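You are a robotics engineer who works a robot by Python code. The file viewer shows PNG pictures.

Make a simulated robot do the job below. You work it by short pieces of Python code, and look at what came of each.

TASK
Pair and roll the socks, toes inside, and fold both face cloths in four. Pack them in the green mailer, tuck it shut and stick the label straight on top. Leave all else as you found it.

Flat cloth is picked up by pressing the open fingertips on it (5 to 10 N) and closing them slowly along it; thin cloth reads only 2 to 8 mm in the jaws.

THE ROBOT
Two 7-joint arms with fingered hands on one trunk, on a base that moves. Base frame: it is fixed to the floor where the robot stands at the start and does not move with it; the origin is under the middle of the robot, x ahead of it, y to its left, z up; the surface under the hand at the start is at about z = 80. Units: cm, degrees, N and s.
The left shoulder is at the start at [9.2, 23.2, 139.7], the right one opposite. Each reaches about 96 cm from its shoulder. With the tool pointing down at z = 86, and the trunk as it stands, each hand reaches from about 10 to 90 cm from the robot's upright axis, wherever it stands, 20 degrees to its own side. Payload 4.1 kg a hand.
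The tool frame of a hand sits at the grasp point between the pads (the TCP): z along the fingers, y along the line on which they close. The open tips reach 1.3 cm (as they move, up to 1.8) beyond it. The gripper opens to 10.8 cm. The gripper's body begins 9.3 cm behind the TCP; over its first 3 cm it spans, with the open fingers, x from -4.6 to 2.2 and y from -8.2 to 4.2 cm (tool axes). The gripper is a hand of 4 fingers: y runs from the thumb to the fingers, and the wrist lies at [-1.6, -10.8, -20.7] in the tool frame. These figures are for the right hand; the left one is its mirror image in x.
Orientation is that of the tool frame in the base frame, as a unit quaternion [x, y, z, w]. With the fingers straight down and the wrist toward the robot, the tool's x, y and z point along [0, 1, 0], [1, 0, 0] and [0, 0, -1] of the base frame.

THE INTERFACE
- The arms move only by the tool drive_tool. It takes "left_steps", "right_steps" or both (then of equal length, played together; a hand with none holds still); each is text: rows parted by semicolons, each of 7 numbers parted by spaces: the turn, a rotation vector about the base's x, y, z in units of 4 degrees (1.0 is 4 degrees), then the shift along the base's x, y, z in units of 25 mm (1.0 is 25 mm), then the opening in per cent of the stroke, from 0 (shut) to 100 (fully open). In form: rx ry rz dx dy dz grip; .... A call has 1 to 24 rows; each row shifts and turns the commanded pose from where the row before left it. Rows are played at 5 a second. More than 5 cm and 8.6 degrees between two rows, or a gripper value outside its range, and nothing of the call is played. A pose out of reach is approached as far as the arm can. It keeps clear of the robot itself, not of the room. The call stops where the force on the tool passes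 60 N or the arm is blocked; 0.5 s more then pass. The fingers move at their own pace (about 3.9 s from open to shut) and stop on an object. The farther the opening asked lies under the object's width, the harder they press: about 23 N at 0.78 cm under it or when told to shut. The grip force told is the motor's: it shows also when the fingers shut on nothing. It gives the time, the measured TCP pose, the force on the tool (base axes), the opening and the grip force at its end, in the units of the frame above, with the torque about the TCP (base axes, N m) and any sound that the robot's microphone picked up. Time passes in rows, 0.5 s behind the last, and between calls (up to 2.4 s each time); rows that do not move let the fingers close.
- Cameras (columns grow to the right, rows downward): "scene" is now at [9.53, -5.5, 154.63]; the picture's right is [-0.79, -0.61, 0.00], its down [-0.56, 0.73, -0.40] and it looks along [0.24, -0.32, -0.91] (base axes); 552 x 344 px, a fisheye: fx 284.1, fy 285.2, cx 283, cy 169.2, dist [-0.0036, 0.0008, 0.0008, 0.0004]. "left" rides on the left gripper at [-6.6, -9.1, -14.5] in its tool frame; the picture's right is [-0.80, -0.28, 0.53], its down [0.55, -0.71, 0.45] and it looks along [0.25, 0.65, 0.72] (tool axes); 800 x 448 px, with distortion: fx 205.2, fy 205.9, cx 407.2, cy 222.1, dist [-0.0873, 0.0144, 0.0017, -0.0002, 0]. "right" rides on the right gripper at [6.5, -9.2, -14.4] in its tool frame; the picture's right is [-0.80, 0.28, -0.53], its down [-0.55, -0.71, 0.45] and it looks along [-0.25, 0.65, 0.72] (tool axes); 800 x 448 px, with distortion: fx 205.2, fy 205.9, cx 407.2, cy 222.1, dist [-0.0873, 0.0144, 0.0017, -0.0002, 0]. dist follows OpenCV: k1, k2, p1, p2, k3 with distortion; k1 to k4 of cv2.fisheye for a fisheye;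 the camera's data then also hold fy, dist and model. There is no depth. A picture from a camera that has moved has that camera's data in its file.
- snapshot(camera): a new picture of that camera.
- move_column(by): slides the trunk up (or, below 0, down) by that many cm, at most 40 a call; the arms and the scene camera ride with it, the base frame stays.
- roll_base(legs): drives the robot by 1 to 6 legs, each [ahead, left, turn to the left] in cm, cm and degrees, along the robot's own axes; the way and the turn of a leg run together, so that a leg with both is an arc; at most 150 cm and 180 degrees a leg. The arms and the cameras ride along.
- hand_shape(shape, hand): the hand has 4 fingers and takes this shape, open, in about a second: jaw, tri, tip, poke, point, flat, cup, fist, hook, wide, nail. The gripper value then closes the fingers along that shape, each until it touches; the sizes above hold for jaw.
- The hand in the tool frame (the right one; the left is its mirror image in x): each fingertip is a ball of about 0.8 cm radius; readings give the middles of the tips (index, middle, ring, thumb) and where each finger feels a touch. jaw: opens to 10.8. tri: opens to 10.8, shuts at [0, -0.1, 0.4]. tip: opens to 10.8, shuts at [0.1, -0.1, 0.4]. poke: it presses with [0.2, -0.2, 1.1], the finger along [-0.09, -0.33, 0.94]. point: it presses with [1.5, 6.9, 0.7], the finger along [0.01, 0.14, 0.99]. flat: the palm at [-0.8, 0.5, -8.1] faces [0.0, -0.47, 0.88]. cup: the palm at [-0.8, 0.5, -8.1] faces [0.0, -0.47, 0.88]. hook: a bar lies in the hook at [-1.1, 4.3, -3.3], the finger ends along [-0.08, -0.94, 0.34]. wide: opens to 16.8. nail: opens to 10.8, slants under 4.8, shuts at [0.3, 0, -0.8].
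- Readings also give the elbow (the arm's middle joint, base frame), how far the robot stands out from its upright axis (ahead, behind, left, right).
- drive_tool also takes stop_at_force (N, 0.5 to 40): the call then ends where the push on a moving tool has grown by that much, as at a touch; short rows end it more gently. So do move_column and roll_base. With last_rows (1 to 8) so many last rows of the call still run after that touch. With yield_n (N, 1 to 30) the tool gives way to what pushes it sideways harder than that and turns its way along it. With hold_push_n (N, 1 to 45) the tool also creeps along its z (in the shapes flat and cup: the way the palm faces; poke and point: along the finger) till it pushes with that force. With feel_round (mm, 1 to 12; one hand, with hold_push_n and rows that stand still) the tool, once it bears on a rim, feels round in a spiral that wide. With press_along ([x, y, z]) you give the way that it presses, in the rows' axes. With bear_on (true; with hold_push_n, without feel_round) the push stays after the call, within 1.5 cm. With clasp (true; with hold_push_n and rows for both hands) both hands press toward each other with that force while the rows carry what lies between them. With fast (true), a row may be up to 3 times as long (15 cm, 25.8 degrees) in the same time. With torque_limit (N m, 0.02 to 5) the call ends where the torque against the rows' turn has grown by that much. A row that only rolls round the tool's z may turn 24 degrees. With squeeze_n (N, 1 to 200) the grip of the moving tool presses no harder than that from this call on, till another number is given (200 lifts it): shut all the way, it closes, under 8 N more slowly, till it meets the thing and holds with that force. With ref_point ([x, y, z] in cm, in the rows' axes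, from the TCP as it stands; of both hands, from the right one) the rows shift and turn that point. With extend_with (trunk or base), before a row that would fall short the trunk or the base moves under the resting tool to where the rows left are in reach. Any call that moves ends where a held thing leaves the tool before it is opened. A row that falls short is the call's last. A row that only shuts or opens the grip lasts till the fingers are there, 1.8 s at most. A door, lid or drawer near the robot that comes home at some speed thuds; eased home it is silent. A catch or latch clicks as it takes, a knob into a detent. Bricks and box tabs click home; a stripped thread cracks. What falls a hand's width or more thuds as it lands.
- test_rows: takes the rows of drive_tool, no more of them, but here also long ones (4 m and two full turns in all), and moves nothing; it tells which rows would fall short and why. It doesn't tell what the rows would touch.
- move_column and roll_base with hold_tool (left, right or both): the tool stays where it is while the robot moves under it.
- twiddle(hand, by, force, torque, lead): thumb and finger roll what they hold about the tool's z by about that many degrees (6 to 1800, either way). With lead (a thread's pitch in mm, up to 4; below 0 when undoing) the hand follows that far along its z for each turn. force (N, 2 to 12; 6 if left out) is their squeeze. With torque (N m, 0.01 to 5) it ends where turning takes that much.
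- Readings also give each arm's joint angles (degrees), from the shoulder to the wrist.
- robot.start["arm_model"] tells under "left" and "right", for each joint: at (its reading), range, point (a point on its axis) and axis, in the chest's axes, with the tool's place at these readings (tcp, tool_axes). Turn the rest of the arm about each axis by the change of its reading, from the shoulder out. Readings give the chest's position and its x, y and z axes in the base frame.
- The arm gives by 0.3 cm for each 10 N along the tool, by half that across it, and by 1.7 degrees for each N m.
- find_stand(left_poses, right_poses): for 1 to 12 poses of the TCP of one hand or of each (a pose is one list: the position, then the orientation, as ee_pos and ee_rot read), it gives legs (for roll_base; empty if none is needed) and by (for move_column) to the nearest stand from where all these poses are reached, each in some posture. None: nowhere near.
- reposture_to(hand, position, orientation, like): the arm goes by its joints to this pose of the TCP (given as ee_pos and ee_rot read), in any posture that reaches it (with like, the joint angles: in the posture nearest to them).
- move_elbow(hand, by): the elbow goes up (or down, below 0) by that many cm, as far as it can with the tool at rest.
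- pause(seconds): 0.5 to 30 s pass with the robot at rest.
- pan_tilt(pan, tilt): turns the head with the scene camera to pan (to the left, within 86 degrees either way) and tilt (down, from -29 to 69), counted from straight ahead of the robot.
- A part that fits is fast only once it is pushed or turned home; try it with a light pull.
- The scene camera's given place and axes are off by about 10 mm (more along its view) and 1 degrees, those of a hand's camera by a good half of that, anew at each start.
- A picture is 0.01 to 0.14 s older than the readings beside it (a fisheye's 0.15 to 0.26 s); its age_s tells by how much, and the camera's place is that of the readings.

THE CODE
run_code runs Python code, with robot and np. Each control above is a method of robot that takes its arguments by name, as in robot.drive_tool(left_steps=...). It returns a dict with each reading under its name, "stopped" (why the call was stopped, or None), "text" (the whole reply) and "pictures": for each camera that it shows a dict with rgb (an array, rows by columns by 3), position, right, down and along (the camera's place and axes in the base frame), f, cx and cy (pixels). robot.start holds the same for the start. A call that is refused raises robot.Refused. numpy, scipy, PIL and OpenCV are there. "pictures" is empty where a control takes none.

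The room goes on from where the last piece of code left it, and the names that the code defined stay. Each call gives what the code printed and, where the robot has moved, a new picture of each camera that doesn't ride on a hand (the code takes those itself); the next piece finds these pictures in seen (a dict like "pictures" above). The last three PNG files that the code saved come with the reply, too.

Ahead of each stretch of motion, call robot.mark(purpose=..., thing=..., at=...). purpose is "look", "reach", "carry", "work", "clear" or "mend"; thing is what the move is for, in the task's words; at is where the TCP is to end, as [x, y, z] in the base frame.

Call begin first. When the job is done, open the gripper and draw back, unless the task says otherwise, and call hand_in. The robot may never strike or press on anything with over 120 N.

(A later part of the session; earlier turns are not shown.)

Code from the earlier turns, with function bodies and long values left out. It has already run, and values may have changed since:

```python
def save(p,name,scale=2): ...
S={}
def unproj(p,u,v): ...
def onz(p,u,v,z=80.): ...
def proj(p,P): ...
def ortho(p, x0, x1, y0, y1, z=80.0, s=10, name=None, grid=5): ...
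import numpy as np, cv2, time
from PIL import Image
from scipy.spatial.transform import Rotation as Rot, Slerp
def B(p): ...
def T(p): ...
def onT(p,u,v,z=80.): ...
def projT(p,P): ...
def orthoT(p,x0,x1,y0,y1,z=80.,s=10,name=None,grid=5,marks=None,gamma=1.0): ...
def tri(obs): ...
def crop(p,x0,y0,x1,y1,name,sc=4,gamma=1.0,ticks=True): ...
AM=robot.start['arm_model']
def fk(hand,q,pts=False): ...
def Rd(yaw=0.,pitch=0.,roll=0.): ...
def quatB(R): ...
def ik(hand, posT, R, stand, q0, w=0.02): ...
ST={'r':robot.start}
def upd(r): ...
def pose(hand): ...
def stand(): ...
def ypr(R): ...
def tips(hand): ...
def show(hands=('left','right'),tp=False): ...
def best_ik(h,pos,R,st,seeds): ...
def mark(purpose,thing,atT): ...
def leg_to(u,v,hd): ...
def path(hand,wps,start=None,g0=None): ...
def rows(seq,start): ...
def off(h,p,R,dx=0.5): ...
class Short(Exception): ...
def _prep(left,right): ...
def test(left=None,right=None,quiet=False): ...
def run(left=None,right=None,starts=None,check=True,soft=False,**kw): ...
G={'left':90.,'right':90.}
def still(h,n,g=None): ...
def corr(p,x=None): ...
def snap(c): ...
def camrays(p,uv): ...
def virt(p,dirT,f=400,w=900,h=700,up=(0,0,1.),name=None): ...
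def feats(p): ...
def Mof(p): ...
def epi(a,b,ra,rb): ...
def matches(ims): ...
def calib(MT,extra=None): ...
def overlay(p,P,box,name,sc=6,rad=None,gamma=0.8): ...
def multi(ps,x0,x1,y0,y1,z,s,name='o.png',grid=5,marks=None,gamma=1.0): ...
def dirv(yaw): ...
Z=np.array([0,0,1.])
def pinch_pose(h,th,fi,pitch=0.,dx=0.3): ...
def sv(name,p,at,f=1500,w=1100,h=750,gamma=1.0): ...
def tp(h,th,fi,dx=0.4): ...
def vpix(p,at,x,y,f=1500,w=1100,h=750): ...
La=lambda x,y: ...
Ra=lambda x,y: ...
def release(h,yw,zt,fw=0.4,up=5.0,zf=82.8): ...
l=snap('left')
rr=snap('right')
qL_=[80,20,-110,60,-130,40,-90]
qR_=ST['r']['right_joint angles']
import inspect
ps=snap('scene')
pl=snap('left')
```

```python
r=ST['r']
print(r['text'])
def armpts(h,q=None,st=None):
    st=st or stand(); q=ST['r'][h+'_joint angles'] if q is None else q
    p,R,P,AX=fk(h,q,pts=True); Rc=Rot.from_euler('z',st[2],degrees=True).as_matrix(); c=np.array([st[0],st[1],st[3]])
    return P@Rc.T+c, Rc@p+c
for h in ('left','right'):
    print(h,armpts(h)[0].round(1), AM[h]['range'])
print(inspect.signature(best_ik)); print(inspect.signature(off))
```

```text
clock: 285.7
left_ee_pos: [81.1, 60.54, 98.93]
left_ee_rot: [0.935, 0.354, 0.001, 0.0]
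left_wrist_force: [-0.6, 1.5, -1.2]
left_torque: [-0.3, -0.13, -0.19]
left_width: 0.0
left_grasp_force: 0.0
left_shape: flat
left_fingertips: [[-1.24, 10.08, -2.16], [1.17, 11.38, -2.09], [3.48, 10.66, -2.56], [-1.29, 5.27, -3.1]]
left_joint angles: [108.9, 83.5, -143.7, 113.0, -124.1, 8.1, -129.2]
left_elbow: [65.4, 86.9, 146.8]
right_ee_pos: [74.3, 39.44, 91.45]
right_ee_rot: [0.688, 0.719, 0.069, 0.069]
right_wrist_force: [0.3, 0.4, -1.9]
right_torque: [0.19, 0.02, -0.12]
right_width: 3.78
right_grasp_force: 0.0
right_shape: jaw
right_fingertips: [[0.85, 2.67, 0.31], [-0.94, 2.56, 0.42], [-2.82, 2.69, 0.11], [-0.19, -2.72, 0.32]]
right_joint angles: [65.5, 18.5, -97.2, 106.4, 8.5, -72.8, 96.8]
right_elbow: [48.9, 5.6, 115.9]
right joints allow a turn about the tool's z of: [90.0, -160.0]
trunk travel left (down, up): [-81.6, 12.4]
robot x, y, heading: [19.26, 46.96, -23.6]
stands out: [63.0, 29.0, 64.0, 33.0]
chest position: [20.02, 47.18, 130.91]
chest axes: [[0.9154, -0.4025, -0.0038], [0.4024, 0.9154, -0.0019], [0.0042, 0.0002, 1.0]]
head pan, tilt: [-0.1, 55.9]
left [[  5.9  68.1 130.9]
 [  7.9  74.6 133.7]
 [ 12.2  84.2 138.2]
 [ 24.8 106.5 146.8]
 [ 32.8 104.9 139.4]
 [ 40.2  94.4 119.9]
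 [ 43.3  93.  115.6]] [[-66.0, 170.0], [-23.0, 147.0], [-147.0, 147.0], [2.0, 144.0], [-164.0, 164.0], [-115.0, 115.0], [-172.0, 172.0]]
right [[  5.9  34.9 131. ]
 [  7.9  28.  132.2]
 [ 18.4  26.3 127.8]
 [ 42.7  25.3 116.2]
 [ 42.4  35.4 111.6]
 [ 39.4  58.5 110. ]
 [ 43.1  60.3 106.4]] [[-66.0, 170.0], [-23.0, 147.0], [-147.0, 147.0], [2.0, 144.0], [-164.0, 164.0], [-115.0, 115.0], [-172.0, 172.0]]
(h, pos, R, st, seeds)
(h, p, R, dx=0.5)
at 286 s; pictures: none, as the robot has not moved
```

```python
def follow(h,poses,st,q0):
    out=[];q=np.array(q0,float)
    for p,R in poses:
        q,e,a=ik(h,p,R,st,q); out.append((q.copy(),e,a))
    return out
def interp(wps,n=4):
    L=[]
    for (p0,R0),(p1,R1) in zip(wps[:-1],wps[1:]):
        rv=Rot.from_matrix(R1@R0.T).as_rotvec()
        for i in range(1,n+1): L.append((np.array(p0)+(np.array(p1)-np.array(p0))*i/n,Rot.from_rotvec(rv*i/n).as_matrix()@R0))
    return L
s0=stand()
def ride(h,st):
    p,R=pose(h); Rz=Rot.from_euler('z',st[2]-s0[2],degrees=True).as_matrix()
    return Rz@(p-np.array([s0[0],s0[1],0]))+np.array([st[0],st[1],st[3]-s0[3]]),Rz@R
for st in [(2,24,0,131),(2,28,0,131),(3,31,0,131),(3,31,-8,131),(3,34,-10,131),(5,33,-5,131),(5,30,0,131)]:
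    res=[]
    for h,W in (('right',[((39.5,17,90),Rd(60,1)),((39.5,17,81.3),Rd(60,4)),((39.5,17,93),Rd(60,4)),((39.8,38,93),Rd(60,4)),((39.8,48,82),Rd(60,4))]),
                ('left',[((70.5,15.5,90),Rd(-67,1)),((70.5,15.5,81.3),Rd(-67,4)),((70.5,15.5,93),Rd(-67,4)),((70.8,36,93),Rd(-67,4)),((70.8,46.6,82),Rd(-67,4))])):
        o=follow(h,interp([ride(h,st)]+W),st,ST['r'][h+'_joint angles'])
        res.append((h,[ (round(o[i][1],1),round(o[i][2],1)) for i in range(3,len(o),4)],o[7][0].round(0),o[-1][0].round(0)))
    print(st)
    for x in res: print('   ',*x)
```

```text
(2, 24, 0, 131)
    right [(np.float64(0.0), np.float64(0.0)), (np.float64(0.0), np.float64(0.0)), (np.float64(0.0), np.float64(0.0)), (np.float64(0.0), np.float64(0.0)), (np.float64(0.0), np.float64(0.0))] [  51.   51. -112.  121.  -15.  -36.   78.] [  64.    6. -109.   98.    9.  -51.   82.]
    left [(np.float64(0.0), np.float64(0.0)), (np.float64(0.0), np.float64(0.0)), (np.float64(0.0), np.float64(0.0)), (np.float64(0.0), np.float64(0.0)), (np.float64(0.0), np.float64(0.0))] [  89.    0. -143.   41. -146.  -23.  -88.] [  83.   33. -139.   52. -149.  -37. -111.]
(2, 28, 0, 131)
    right [(np.float64(0.0), np.float64(0.0)), (np.float64(0.0), np.float64(0.0)), (np.float64(0.0), np.float64(0.0)), (np.float64(0.0), np.float64(0.0)), (np.float64(0.0), np.float64(0.0))] [  48.   58. -111.  121.  -18.  -31.   77.] [  62.   12. -109.  103.    6.  -52.   82.]
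    left [(np.float64(0.0), np.float64(0.0)), (np.float64(0.0), np.float64(0.0)), (np.float64(0.0), np.float64(0.0)), (np.float64(0.0), np.float64(0.0)), (np.float64(0.0), np.float64(0.0))] [  88.   -5. -143.   35. -151.  -23.  -79.] [  84.   31. -135.   55. -152.  -32. -108.]
(3, 31, 0, 131)
    right [(np.float64(0.0), np.float64(0.0)), (np.float64(0.0), np.float64(0.0)), (np.float64(0.0), np.float64(0.0)), (np.float64(0.0), np.float64(0.0)), (np.float64(0.0), np.float64(0.0))] [  46.   62. -110.  122.  -22.  -27.   77.] [  61.   15. -110.  108.    3.  -53.   82.]
    left [(np.float64(0.0), np.float64(0.0)), (np.float64(0.0), np.float64(0.0)), (np.float64(0.0), np.float64(0.0)), (np.float64(0.0), np.float64(0.0)), (np.float64(0.0), np.float64(0.0))] [  88.   -8. -144.   33. -153.  -22.  -75.] [  85.   31. -133.   59. -154.  -27. -106.]
(3, 31, -8, 131)
    right [(np.float64(0.0), np.float64(0.0)), (np.float64(0.0), np.float64(0.0)), (np.float64(0.0), np.float64(0.0)), (np.float64(0.0), np.float64(0.0)), (np.float64(0.0), np.float64(0.0))] [  52.   55. -112.  119.  -13.  -26.   71.] [  64.    8. -111.  103.    6.  -49.   79.]
    left [(np.float64(0.0), np.float64(0.0)), (np.float64(0.0), np.float64(0.0)), (np.float64(0.0), np.float64(0.0)), (np.float64(0.0), np.float64(0.0)), (np.float64(0.0), np.float64(0.0))] [  90.    4. -141.   47. -142.  -15.  -89.] [  83.   42. -134.   67. -147.  -24. -115.]
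(3, 34, -10, 131)
    right [(np.float64(0.0), np.float64(0.0)), (np.float64(0.0), np.float64(0.0)), (np.float64(0.0), np.float64(0.0)), (np.float64(0.0), np.float64(0.0)), (np.float64(0.0), np.float64(0.0))] [  53.   57. -112.  118.  -12.  -21.   68.] [  64.   11. -112.  106.    5.  -47.   78.]
    left [(np.float64(0.0), np.float64(0.0)), (np.float64(0.0), np.float64(0.0)), (np.float64(0.0), np.float64(0.0)), (np.float64(0.0), np.float64(0.0)), (np.float64(0.0), np.float64(0.0))] [  89.    3. -141.   46. -145.  -14.  -84.] [  83.   44. -130.   70. -151.  -20. -112.]
(5, 33, -5, 131)
    right [(np.float64(0.0), np.float64(0.0)), (np.float64(0.0), np.float64(0.0)), (np.float64(0.0), np.float64(0.0)), (np.float64(0.0), np.float64(0.0)), (np.float64(0.0), np.float64(0.0))] [  47.   61. -111.  122.  -20.  -25.   74.] [  60.   14. -112.  109.    2.  -53.   81.]
    left [(np.float64(2.0), np.float64(6.5)), (np.float64(2.3), np.float64(7.1)), (np.float64(1.7), np.float64(5.7)), (np.float64(0.0), np.float64(0.0)), (np.float64(0.0), np.float64(0.0))] [  79.   14. -114.   56.  -90.    7. -170.] [  88.   33. -144.   66. -128.  -27. -126.]
(5, 30, 0, 131)
    right [(np.float64(0.0), np.float64(0.0)), (np.float64(0.0), np.float64(0.0)), (np.float64(0.0), np.float64(0.0)), (np.float64(0.0), np.float64(0.0)), (np.float64(0.0), np.float64(0.0))] [  46.   61. -112.  124.  -24.  -31.   79.] [  61.   13. -112.  108.    2.  -56.   85.]
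    left [(np.float64(0.0), np.float64(0.0)), (np.float64(0.0), np.float64(0.0)), (np.float64(0.0), np.float64(0.0)), (np.float64(0.0), np.float64(0.0)), (np.float64(0.0), np.float64(0.0))] [  91.   -5. -143.   42. -143.  -18.  -85.] [  86.   33. -135.   64. -147.  -26. -113.]
at 286 s; pictures: none, as the robot has not moved
```

```python
print(robot.start['left_joint angles'],robot.start['right_joint angles'])
for st in [(2,28,0,131),(3,31,0,131),(3,31,-8,131),(3,34,-10,131)]:
  for seed in ([60,20,-100,80,0,-50,90],[70,10,-110,50,10,-30,90]):
    W=[((70.5,15.5,90),Rd(-67,1)),((70.5,15.5,81.3),Rd(-67,4)),((70.5,15.5,93),Rd(-67,4)),((70.8,36,93),Rd(-67,4)),((70.8,46.6,82),Rd(-67,4))]
    o=follow('left',[W[0]]+interp(W),st,seed)
    print(st,max(x[1] for x in o).round(1),o[0][0].round(0),o[4][0].round(0),o[-1][0].round(0), armpts('left',o[4][0],st)[0][3].round(0))
```

```text
[97.7, 26.5, -109.4, 86.4, -121.3, 53.1, -80.4] [50.5, 93.8, -126.9, 140.3, -31.4, -54.0, 122.7]
(2, 28, 0, 131) 0.0 [ 68.  16. -78.  70.  72. -40.   0.] [ 62.  10. -79.  57.  76. -31. -12.] [ 51.  43. -68.  75.  97. -38. -43.] [ 44.  50. 114.]
(2, 28, 0, 131) 0.0 [  90.   13. -131.   60.   13.   14.   99.] [  76.    8. -127.   46.   13.   15.   90.] [  68.   43. -116.   63.    5.   25.   72.] [ 47.  47. 120.]
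(3, 31, 0, 131) 0.0 [ 70.  13. -80.  68.  71. -39.   4.] [ 63.   7. -81.  56.  74. -30.  -8.] [ 53.  43. -73.  79.  93. -34. -35.] [ 45.  50. 114.]
(3, 31, 0, 131) 0.0 [ 76.  14. -91.  69.  77. -31.   8.] [ 68.   8. -91.  56.  81. -23.  -4.] [ 58.  44. -81.  79. 101. -29. -37.] [ 46.  50. 116.]
(3, 31, -8, 131) 0.0 [  90.   22. -129.   71.   15.    4.   97.] [  75.   18. -122.   59.   12.    5.   89.] [  63.   54. -111.   75.    3.   16.   72.] [ 51.  50. 121.]
(3, 31, -8, 131) 0.0 [  90.   22. -129.   71.   16.    4.   97.] [  75.   18. -122.   59.   12.    5.   89.] [  64.   54. -111.   75.    3.   16.   71.] [ 51.  50. 121.]
(3, 34, -10, 131) 0.0 [  91.   20. -130.   71.   25.    2.   91.] [  76.   17. -122.   59.   21.    2.   83.] [  64.   54. -112.   79.    9.   12.   68.] [ 52.  50. 121.]
(3, 34, -10, 131) 0.0 [  90.   20. -130.   70.   18.    4.   98.] [  75.   17. -122.   57.   14.    4.   90.] [  63.   55. -110.   77.    2.   13.   73.] [ 52.  50. 121.]
at 286 s; pictures: none, as the robot has not moved
```

```python
for st in [(2,28,0,131),(2,31,0,131),(2,31,-5,131),(2,34,0,131),(2,38,0,131),(2,31,0,125),(2,31,0,137)]:
    L=[]
    for (u,v,yw) in [(44,47,-30),(49,44,-30),(54,42,-10),(58,43,20),(50,45,20),(54,46,23)]:
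        d=dirv(yw); W=[(np.array([u,v,81.5])-7*d,Rd(yw,5)),(np.array([u,v,86])-3*d,Rd(yw,-35)),(np.array([u,v,84.]),Rd(yw,-54))]
        o=follow('right',[W[0]]+interp(W),st,[61,15,-110,108,3,-53,82])
        L.append('%.1f/%.0f'%(max(x[1] for x in o),o[-1][0][3]))
    print(st,L,o[-1][0].round(0))
```

```text
(2, 28, 0, 131) ['0.0/78', '0.0/77', '0.0/56', '1.7/21', '0.0/47', '1.1/21'] [ 75. -20. -84.  21.  90. -83.  32.]
(2, 31, 0, 131) ['0.4/82', '0.0/84', '0.0/63', '0.8/21', '0.0/57', '0.0/24'] [ 73. -17. -80.  24.  85. -85.  31.]
(2, 31, -5, 131) ['0.0/78', '0.0/75', '0.0/54', '2.0/21', '0.0/46', '1.2/24'] [ 76. -21. -86.  24.  91. -82.  31.]
(2, 34, 0, 131) ['1.0/88', '0.0/83', '0.0/69', '0.0/30', '0.0/65', '0.0/45'] [ 70.  -6. -80.  45.  83. -86.  41.]
(2, 38, 0, 131) ['2.2/85', '0.0/89', '0.0/75', '0.0/48', '0.0/73', '0.0/58'] [ 69.   3. -83.  58.  85. -85.  44.]
(2, 31, 0, 125) ['3.5/94', '3.3/88', '0.0/71', '0.0/38', '0.0/67', '0.0/48'] [ 74.  -6. -75.  48.  83. -92.  44.]
(2, 31, 0, 137) ['0.0/78', '0.0/72', '0.0/50', '2.3/21', '0.0/40', '1.5/21'] [ 69. -19. -89.  21.  90. -77.  30.]
at 286 s; pictures: none, as the robot has not moved
```

```python
mark('reach','purple sock',(70.5,15.5,84))
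r=upd(robot.hand_shape(shape='jaw',hand='left')); G['left']=100.
lg=leg_to(2,30,0); print(lg)
r=upd(robot.roll_base(legs=[lg])); show()
ps=snap('scene'); pl=snap('left'); pr=snap('right')
orthoT(ps,25,85,-5,75,80.3,14,'a.png')
Image.fromarray(ps['rgb']).resize((1104,688),Image.LANCZOS).save('b.png')
orthoT(pl,25,85,-5,75,80.3,14,'c.png')
```

```text
[3.22, -20.74, -0.1]
t 289.2 stopped None stand [  2.51  29.89  -0.3  130.91]
  left [53.21 66.49 98.91] ypr [-25.1   0.1   0.1] F [-0.7  0.7  0.2] w 10.53 gf 0.0 q [ 109.   84. -144.  113. -124.    8. -129.]
  right [55.38 44.43 91.45] ypr [26.  11.2 -0.2] F [-0.9  1.3 -1.5] w 3.78 gf 0.0 q [ 66.  18. -97. 106.   8. -73.  97.]
at 289 s; pictures: scene, a.png, b.png, c.png
```

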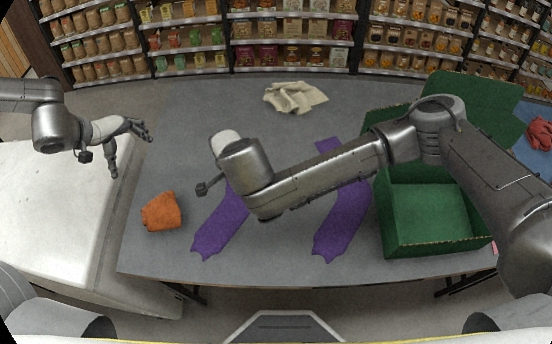

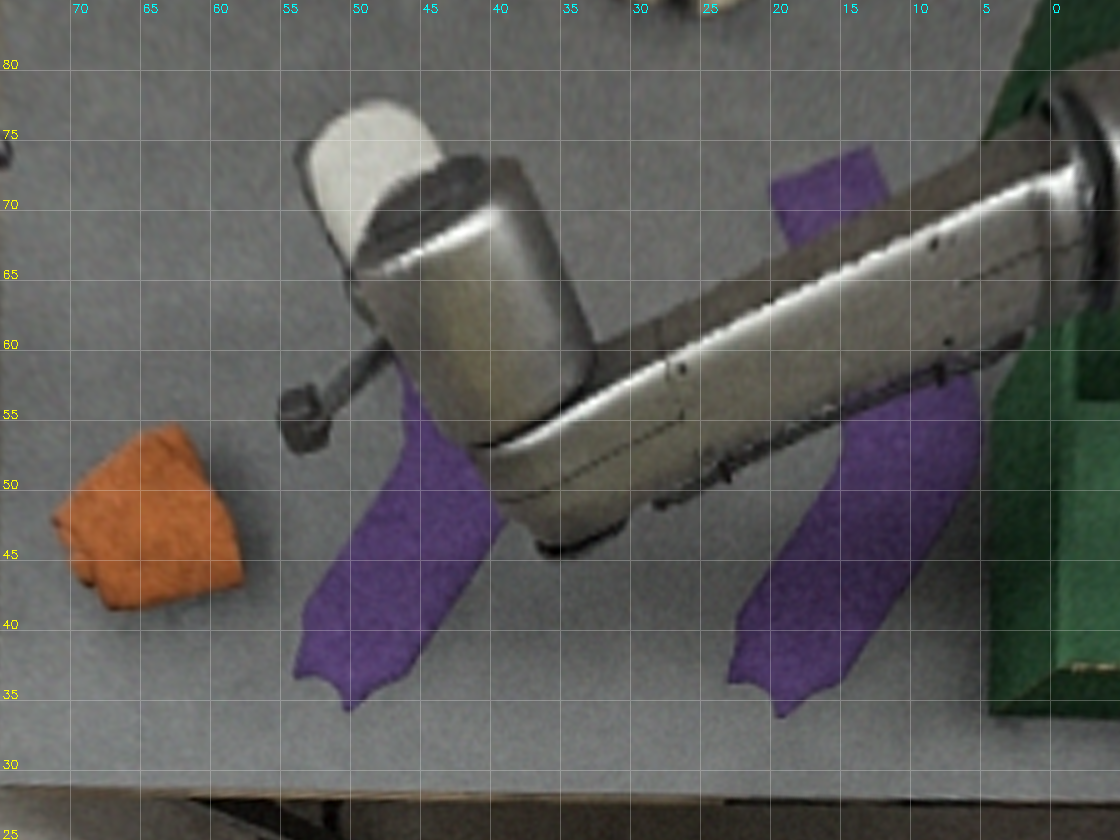

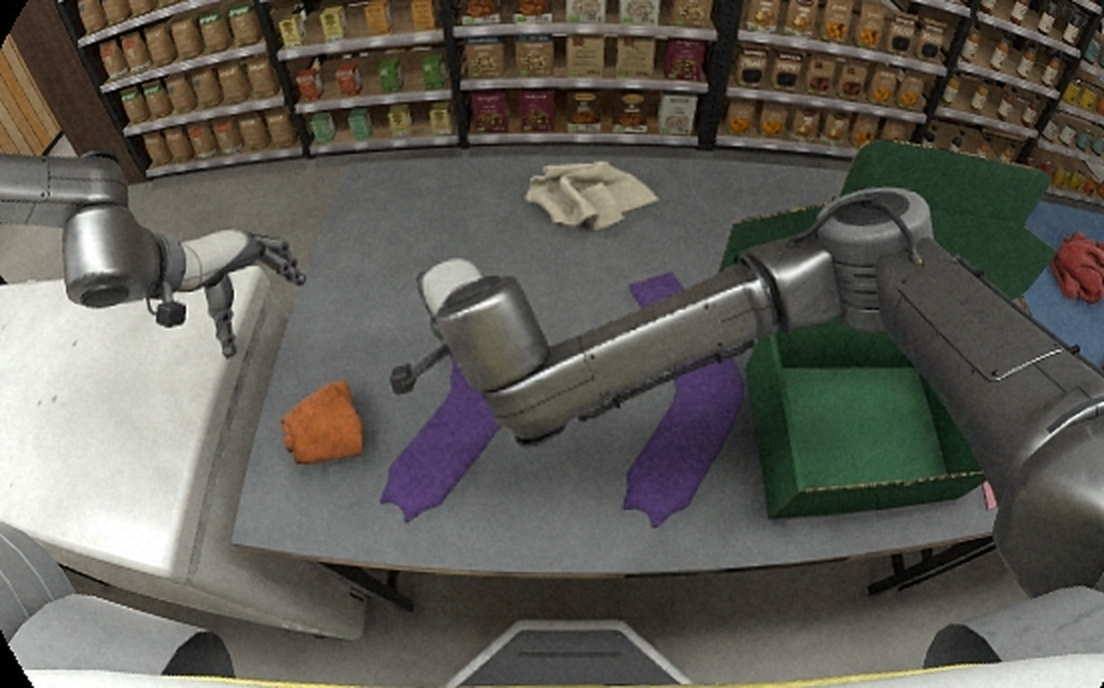

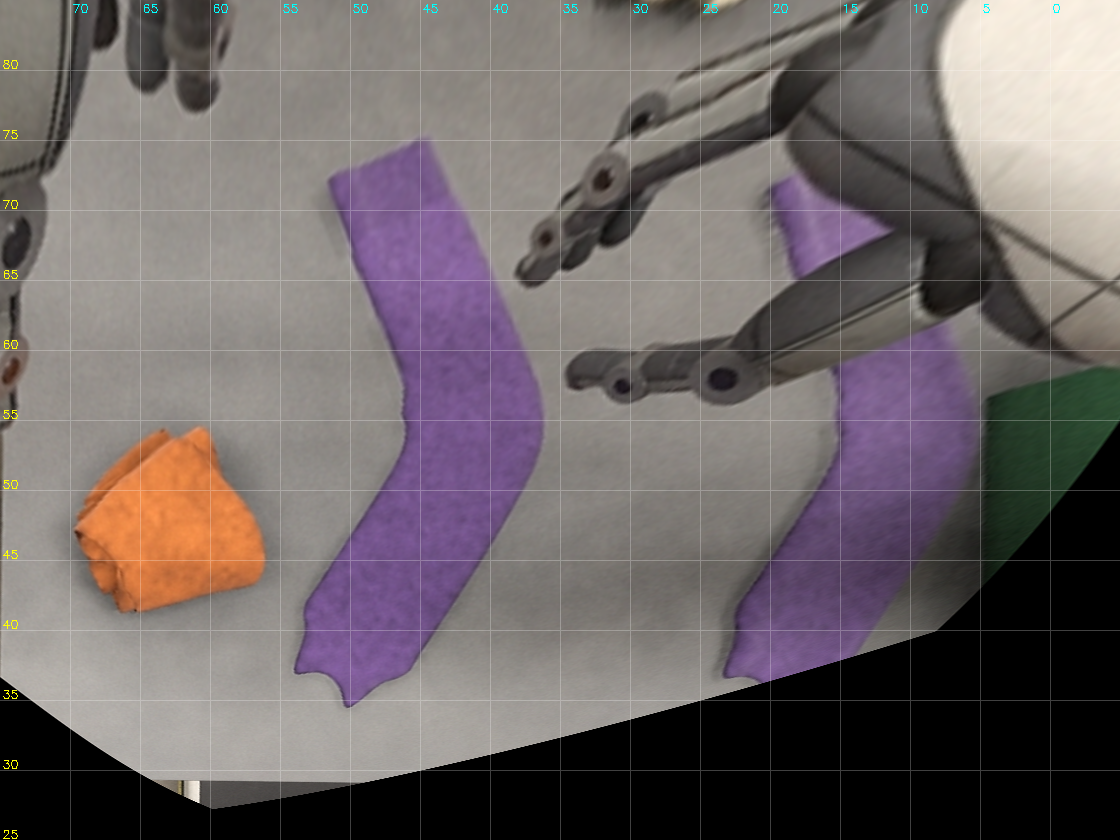

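```python
cR=np.array([39.9,18.0,0]); cL=np.array([69.8,15.25,0]); yR,yL=56,-67
pR,_,gR=pinch_pose('right',cR-3.2*dirv(yR),cR+3.2*dirv(yR),1); pL,_,gL=pinch_pose('left',cL-3.0*dirv(yL),cL+3.0*dirv(yL),1)
print(pR,gR,pL,gL)
mark('reach','purple sock (toe and cuff)',pR+81.7*Z)
sR=path('right',[((45,28,91),Rd(45,5),gR,7),(pR+86*Z,Rd(yR,1),gR,5),(pR+83*Z,None,None,5),(pR+81.7*Z,None,None,7)])
sL=path('left',[((62,42,97),Rd(-45,0),70,8),(pL+np.array([0,5,89]),Rd(yL+3,1),gL+3,9),(pL+84.0*Z,Rd(yL,1),gL,4),(pL+81.7*Z,None,None,3)])
r=run(left=sL,right=sR); show(tp=True)
ps=snap('scene'); pl=snap('left'); pr=snap('right')
sv('a.png',pl,cL+80*Z,f=800,w=800,h=600); sv('b.png',pr,cR+80*Z,f=800,w=800,h=600)
```

```text
[39.65 18.17  0.  ] 45.83333333333332 [69.52 15.13  0.  ] 42.12962962962962
t 295.1 stopped None stand [  2.56  29.42  -0.3  130.95]
  left [69.63 15.16 81.7 ] ypr [-67.1   0.8   0.1] F [-1.3  0.1 -1.4] w 4.66 gf 0.0 q [  92.   -6. -141.   41. -159.  -19.  -70.]
    tips [[70.04, 11.99, 81.31], [71.75, 12.71, 81.36], [73.29, 13.33, 81.68], [68.71, 18.18, 81.35]]
  right [39.73 18.17 81.67] ypr [56.1  1.1 -0.1] F [-0.4  1.  -0.9] w 4.9 gf 0.1 q [  52.   56. -114.  125.  -15.  -38.   79.]
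    tips [[40.78, 21.36, 81.28], [42.33, 20.28, 81.25], [43.83, 19.33, 81.72], [38.14, 15.27, 81.39]]
   * left joints allow a turn about the tool's z of: [20.0, -10.0]
   * right joints allow a turn about the tool's z of: [90.0, -210.0]
at 295 s; pictures: scene, a.png, b.png
```

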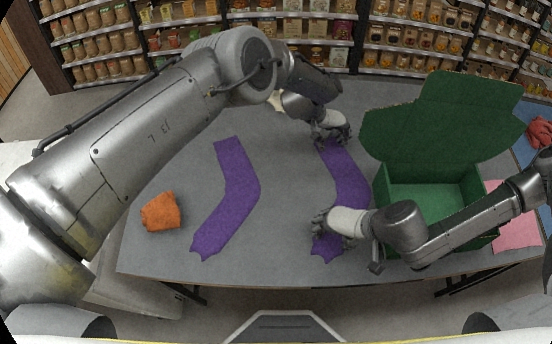

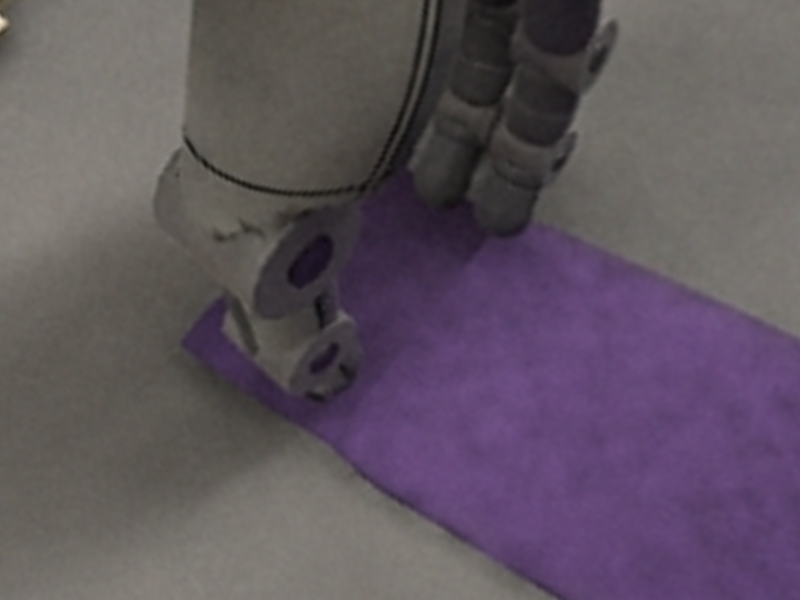

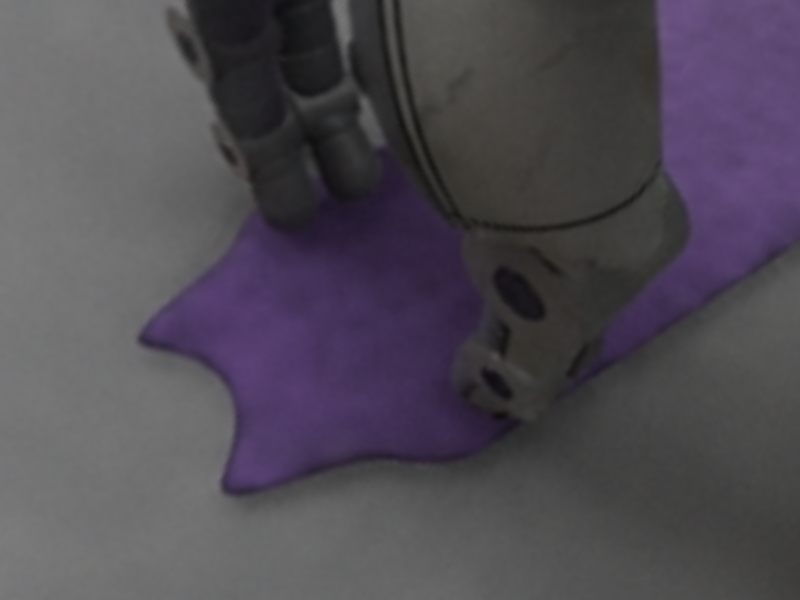

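```python
mark('work','purple sock (pinch)',pR+81.2*Z)
r=run(left=still('left',5),right=still('right',5),check=False,hold_push_n=8); show()
S={}
for h,yw in (('left',yL),('right',yR)):
    p,R=pose(h); S[h]=path(h,[(p,Rd(yw,4),0,14),(None,None,0,2)])
r=run(left=S['left'],right=S['right'],check=False,hold_push_n=8); show(tp=True)
pl=snap('left'); pr=snap('right')
sv('a.png',pl,cL+80*Z,f=800,w=800,h=600); sv('b.png',pr,cR+80*Z,f=800,w=800,h=600)
```

```text
t 296.5 stopped None stand [  2.33  29.47  -0.3  130.97]
  left [69.68 15.15 81.41] ypr [-67.1   0.6   0.2] F [-1.2  0.6  9.6] w 4.38 gf 0.0 q [  91.   -6. -142.   40. -160.  -20.  -69.]
  right [39.66 18.2  81.37] ypr [56.1  0.6 -0.2] F [-0.8 -0.5  9.6] w 4.86 gf 0.1 q [  52.   56. -114.  124.  -14.  -38.   79.]
   * left_mean force: [-0.65, 1.14, 5.79]
   * right_mean force: [-0.85, -0.66, 5.73]
   * left joints allow a turn about the tool's z of: [10.0, -10.0]
   * right joints allow a turn about the tool's z of: [90.0, -210.0]
t 300.2 stopped None stand [  2.32  29.46  -0.3  130.96]
  left [69.68 15.04 81.25] ypr [-67.    4.4  -0.4] F [-0.5  0.8  8.4] w 0.67 gf 23.4 q [  89.   -3. -136.   41. -159.  -18.  -76.]
    tips [[69.46, 13.68, 80.95], [70.96, 14.5, 81.04], [72.41, 15.5, 81.33], [69.35, 15.37, 81.08]]
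  right [39.67 18.23 81.17] ypr [56.2  4.6  0.2] F [ 0.2 -1.7  9.3] w 1.07 gf 22.7 q [  47.   58. -110.  122.  -20.  -34.   80.]
    tips [[39.64, 19.71, 80.93], [41.27, 18.87, 80.92], [42.47, 17.6, 81.15], [39.33, 18.16, 81.13]]
   * left_mean force: [-0.25, 0.49, 7.96]
   * right_mean force: [-0.31, -0.62, 9.45]
   * left joints allow a turn about the tool's z of: [20.0, -20.0]
   * right joints allow a turn about the tool's z of: [130.0, -220.0]
at 300 s; pictures: scene, a.png, b.png
```

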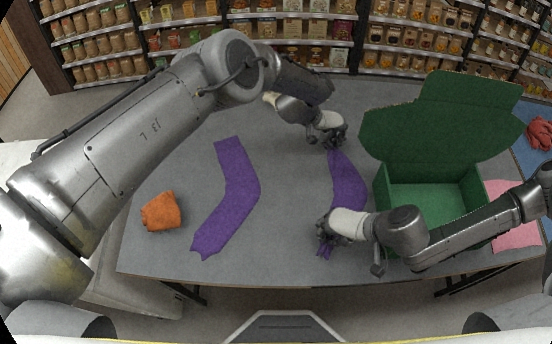

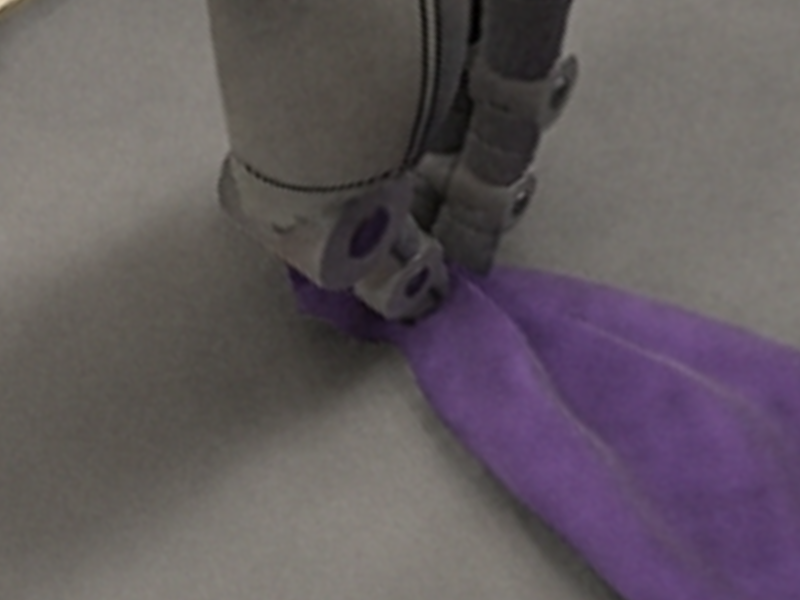

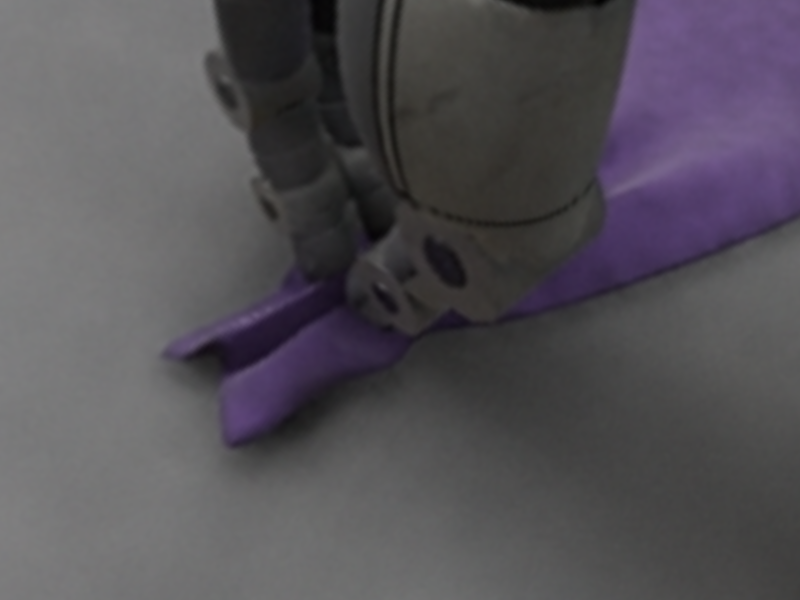

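```python
mark('carry','purple sock onto its mate',(40.1,49.1,82))
p0={h:pose(h)[0].copy() for h in ('left','right')}
S={h:path(h,[(p0[h]+np.array([0,0.3,2]),None,0,3),(p0[h]+np.array([0.1,3,8]),None,0,5),(p0[h]+np.array([0.2,10,11.5]),None,0,5),(p0[h]+np.array([0.3,17,11.5]),None,0,4)]) for h in p0}
r=run(left=S['left'],right=S['right'],soft=True); show()
ps=snap('scene'); pl=snap('left'); pr=snap('right')
sv('a.png',pl,(55,33,85),f=500,w=900,h=650); sv('b.png',pr,(52,35,85),f=450,w=900,h=650); sv('c.png',ps,(55,37,85),f=1100,w=900,h=650)
```

```text
t 304.9 stopped None stand [  2.62  29.62  -0.3  130.84]
  left [69.96 32.13 92.28] ypr [-66.9   4.2  -0.3] F [-0.5  0.4  0. ] w 0.62 gf 23.2 q [ 101.   26. -133.   73. -152.  -17.  -94.]
  right [40.03 35.29 92.37] ypr [56.2  4.7  0.1] F [-0.1  1.  -0.3] w 0.96 gf 23.1 q [  66.   35. -109.  133.    4.  -61.   83.]
   * left joints allow a turn about the tool's z of: [70.0, -190.0]
   * right joints allow a turn about the tool's z of: [60.0, -150.0]
at 305 s; pictures: scene, a.png, b.png, c.png
```

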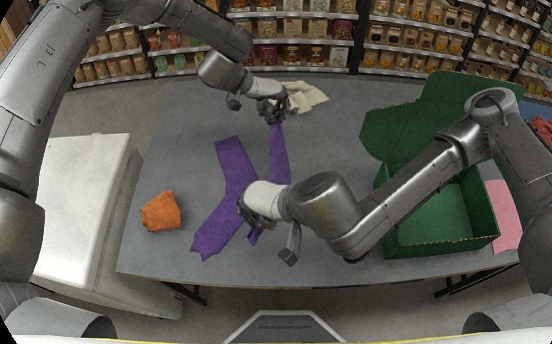

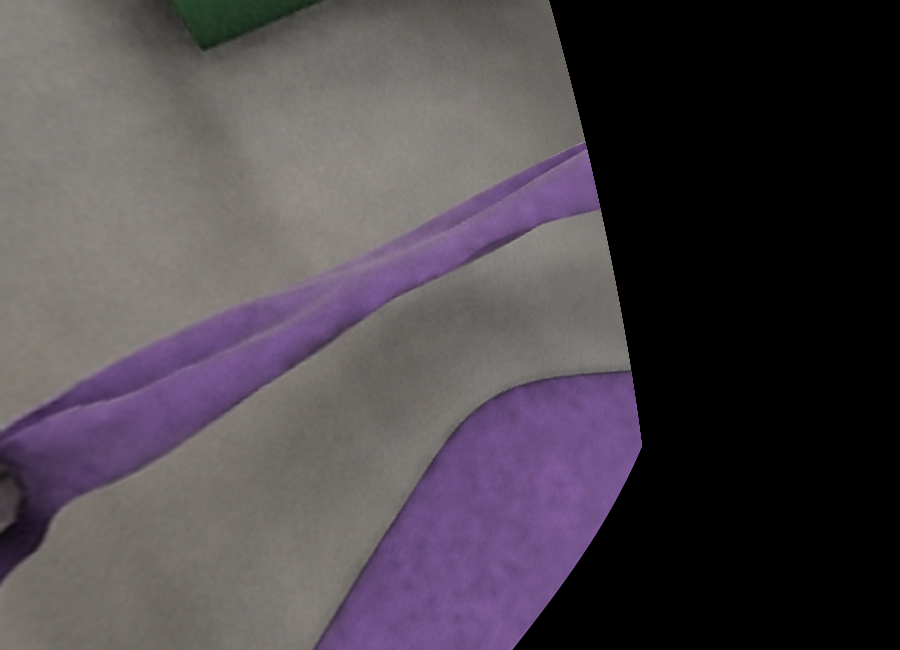

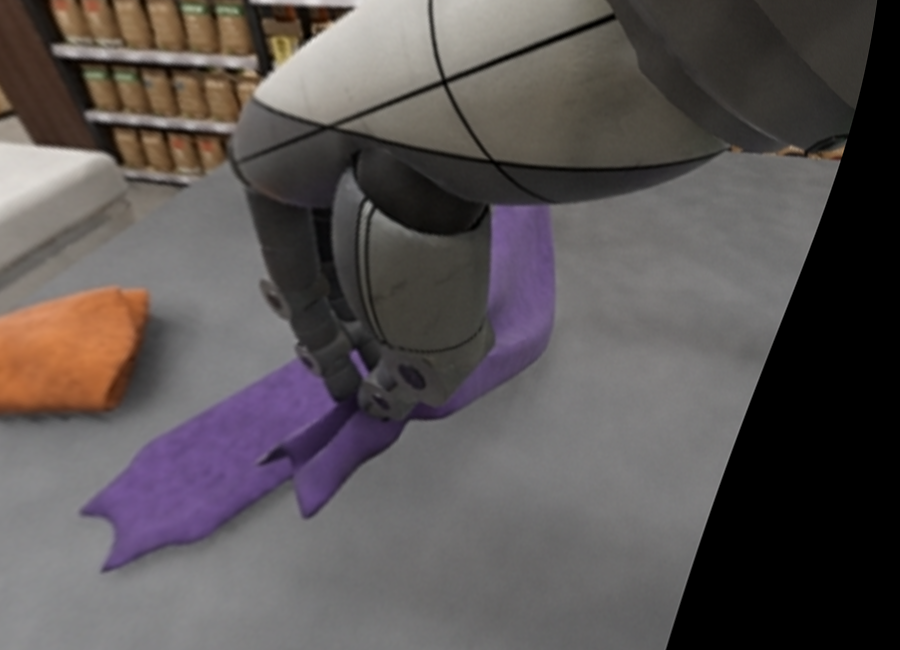

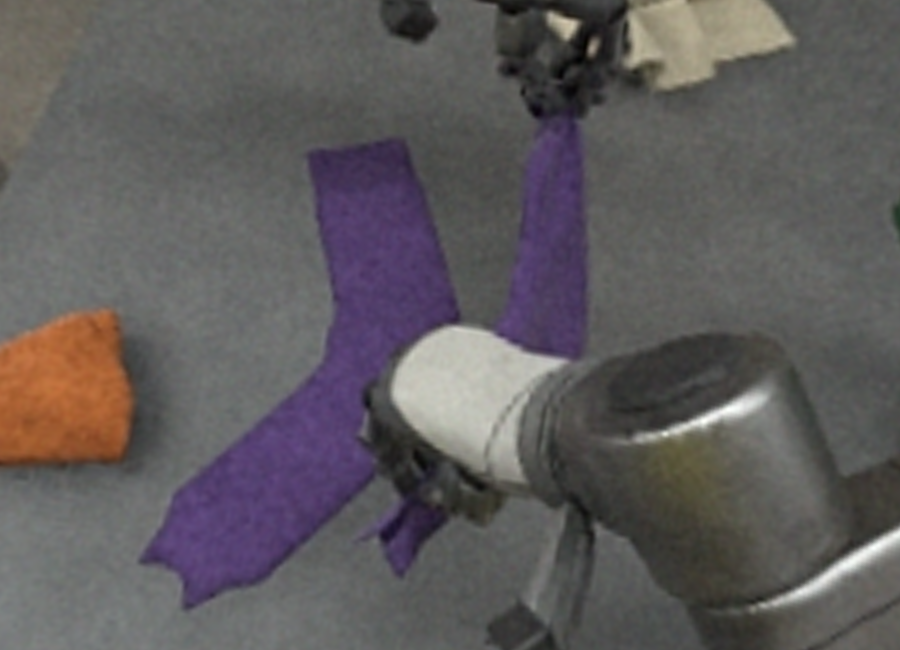

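```python
def rayT(o,zs=(80,82,84,86,88,90)):
    p,u,v=o; return np.array([onT(p,u,v,z) for z in zs]).round(1).tolist()
print('L edge',rayT(vpix(pl,(55,33,85),330,275,500,900,650)))
print('L edge2',rayT(vpix(pl,(55,33,85),360,310,500,900,650)))
print('S outer',rayT(vpix(ps,(55,37,85),587,335,1100,900,650)))
print('S inner',rayT(vpix(ps,(55,37,85),505,320,1100,900,650)))
print('R outer',rayT(vpix(pr,(52,35,85),553,325,450,900,650)))
orthoT(pl,35,80,15,60,80.3,16,'a.png')
```

```text
L edge [[57.9, 24.8, 80.0], [58.0, 26.0, 82.0], [58.2, 27.1, 84.0], [58.3, 28.3, 86.0], [58.4, 29.4, 88.0], [58.6, 30.6, 90.0]]
L edge2 [[57.6, 27.7, 80.0], [57.7, 28.7, 82.0], [57.9, 29.6, 84.0], [58.1, 30.5, 86.0], [58.2, 31.5, 88.0], [58.4, 32.4, 90.0]]
S outer [[59.0, 27.5, 80.0], [57.8, 27.6, 82.0], [56.5, 27.7, 84.0], [55.2, 27.8, 86.0], [53.9, 27.8, 88.0], [52.7, 27.9, 90.0]]
S inner [[59.3, 33.6, 80.0], [58.0, 33.5, 82.0], [56.7, 33.4, 84.0], [55.4, 33.3, 86.0], [54.1, 33.2, 88.0], [52.9, 33.1, 90.0]]
R outer [[59.1, 27.4, 80.0], [56.9, 27.7, 82.0], [54.6, 27.9, 84.0], [52.3, 28.1, 86.0], [50.1, 28.3, 88.0], [47.8, 28.5, 90.0]]
at 305 s; pictures: a.png
```

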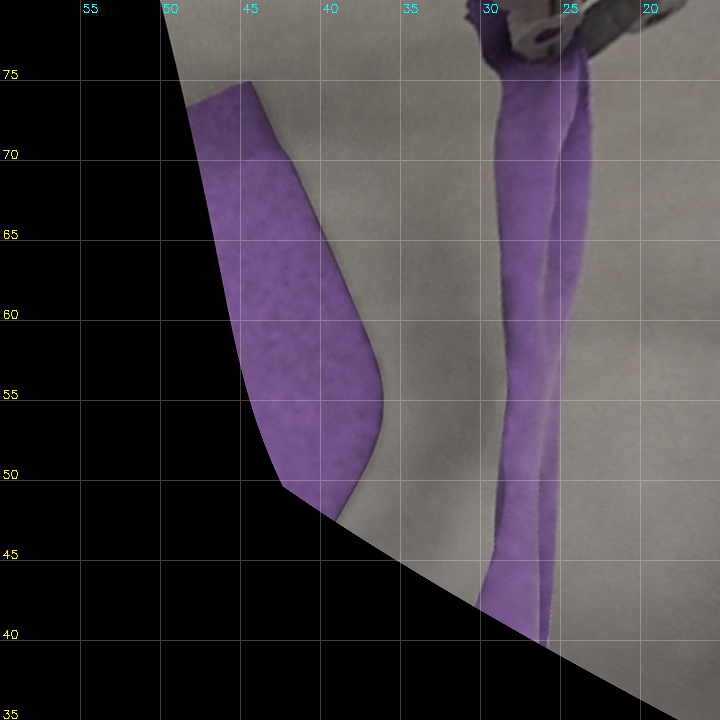

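```python
S={}
for h,yw in (('left',yL),('right',yR)):
    b=np.array([p0[h][0]+0.45,p0[h][1],0])
    S[h]=path(h,[(b+np.array([0,24.3,92]),None,0,5),(b+np.array([0,25.9,90]),None,0,3),(b+np.array([0,28.3,87.6]),None,0,3),(b+np.array([0,30.2,84.4]),None,0,3),(b+np.array([0,30.9,81.9]),Rd(yw,2),0,4)])
r=run(left=S['left'],right=S['right'],soft=True); show()
ps=snap('scene'); pl=snap('left'); pr=snap('right')
sv('a.png',pl,(62,44,80),f=450,w=900,h=650); sv('b.png',pr,(43,48,80),f=500,w=900,h=650); orthoT(ps,25,85,20,75,80.3,14,'c.png')
```

```text
t 309.7 stopped None stand [  2.61  29.78  -0.3  130.91]
  left [70.12 45.92 81.9 ] ypr [-67.    2.2   0.2] F [-2.3  1.2 -0.1] w 0.62 gf 22.8 q [  86.   32. -134.   62. -154.  -25. -106.]
  right [40.1  49.04 81.87] ypr [55.8  1.8 -0. ] F [-0.8  0.2 -0.2] w 0.96 gf 23.2 q [  62.   11. -109.  105.    8.  -57.   83.]
   * left joints allow a turn about the tool's z of: [50.0, -190.0]
   * right joints allow a turn about the tool's z of: [110.0, -90.0]
at 310 s; pictures: scene, a.png, b.png, c.png
```

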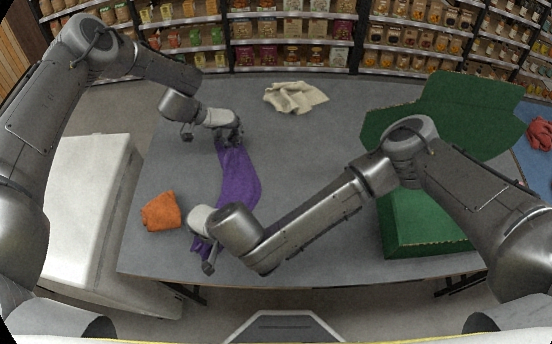

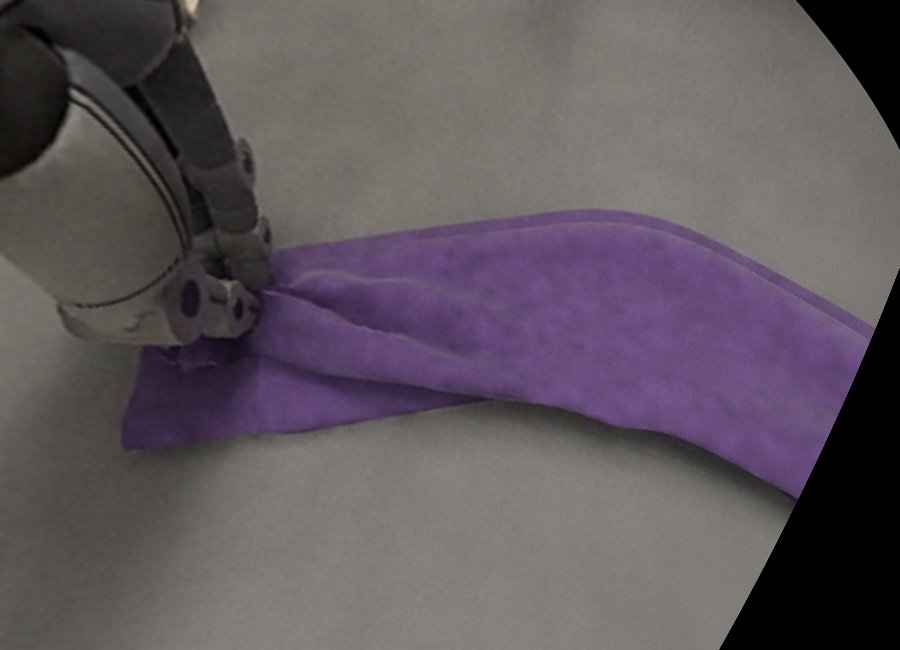

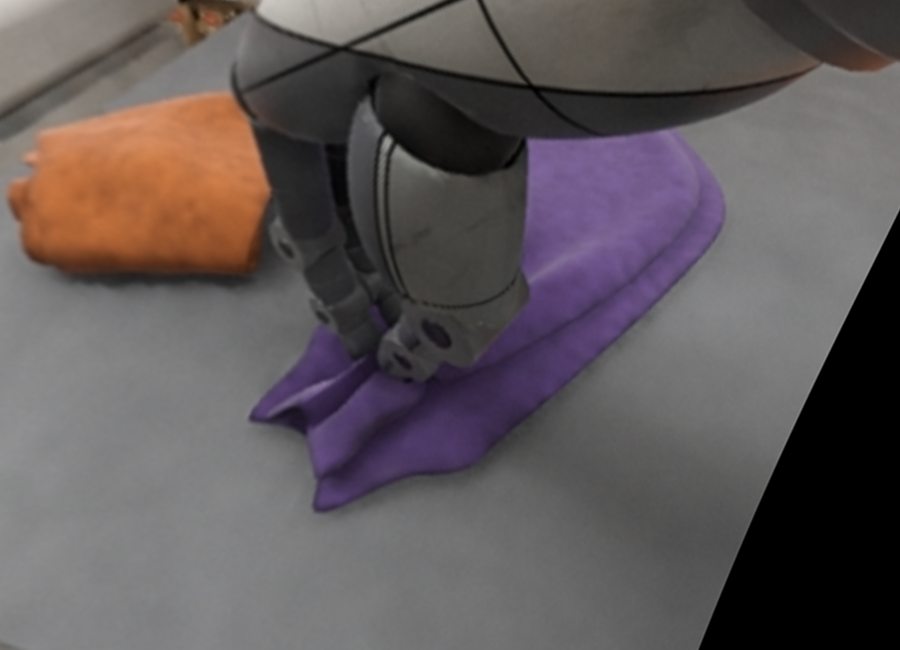

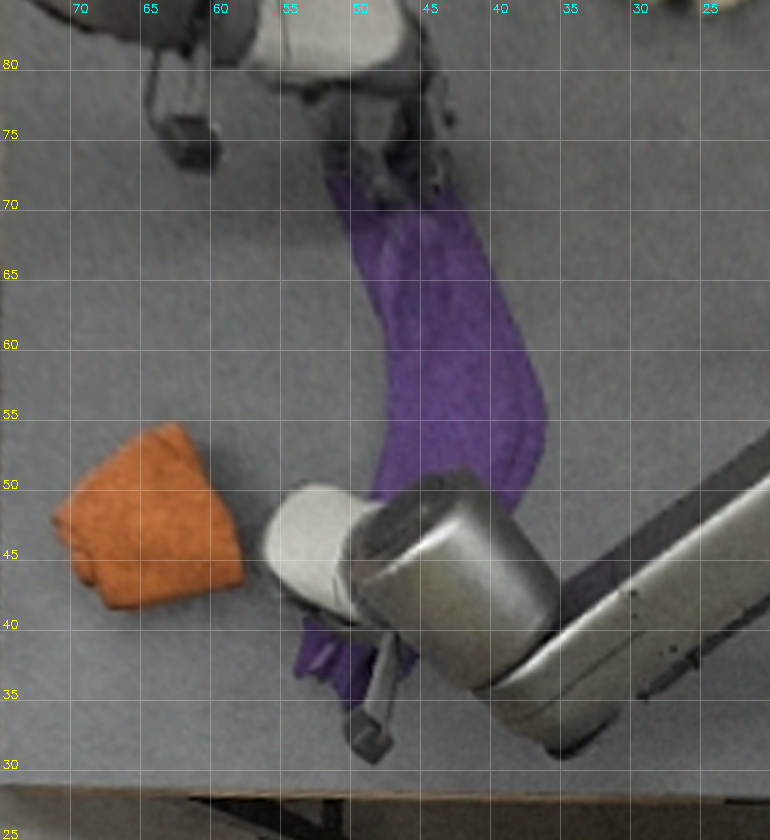

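```python
mark('clear','purple socks',(40,49,87))
S={}
for h,yw,g in (('left',yL,40),('right',yR,44)):
    p,R=pose(h); q=np.array([p[0],p[1],81.6])
    S[h]=path(h,[(q,Rd(yw,1),8,3),(q-0.1*Z,None,g,9),(None,None,None,1),(q+5*Z,None,None,4)])
r=run(left=S['left'],right=S['right'],soft=True); show()
ps=snap('scene'); pl=snap('left'); pr=snap('right')
sv('a.png',pl,(62,44,80),f=450,w=900,h=650); sv('b.png',pr,(43,48,80),f=600,w=900,h=650); orthoT(pr,28,60,32,62,80.5,25,'c.png')
```

```text
t 316.3 stopped None stand [  2.59  29.77  -0.3  130.82]
  left [70.05 45.95 86.65] ypr [-67.    1.1   0.1] F [-2.2 -0.2 -1.1] w 4.35 gf 0.1 q [  93.   34. -137.   68. -153.  -25. -103.]
  right [40.07 49.02 86.62] ypr [55.8  1.3  0.1] F [-0.9  1.9 -1. ] w 4.74 gf 0.1 q [  67.   12. -106.  112.   14.  -61.   83.]
   * left joints allow a turn about the tool's z of: [50.0, -200.0]
   * right joints allow a turn about the tool's z of: [70.0, -80.0]
at 316 s; pictures: scene, a.png, b.png, c.png
```

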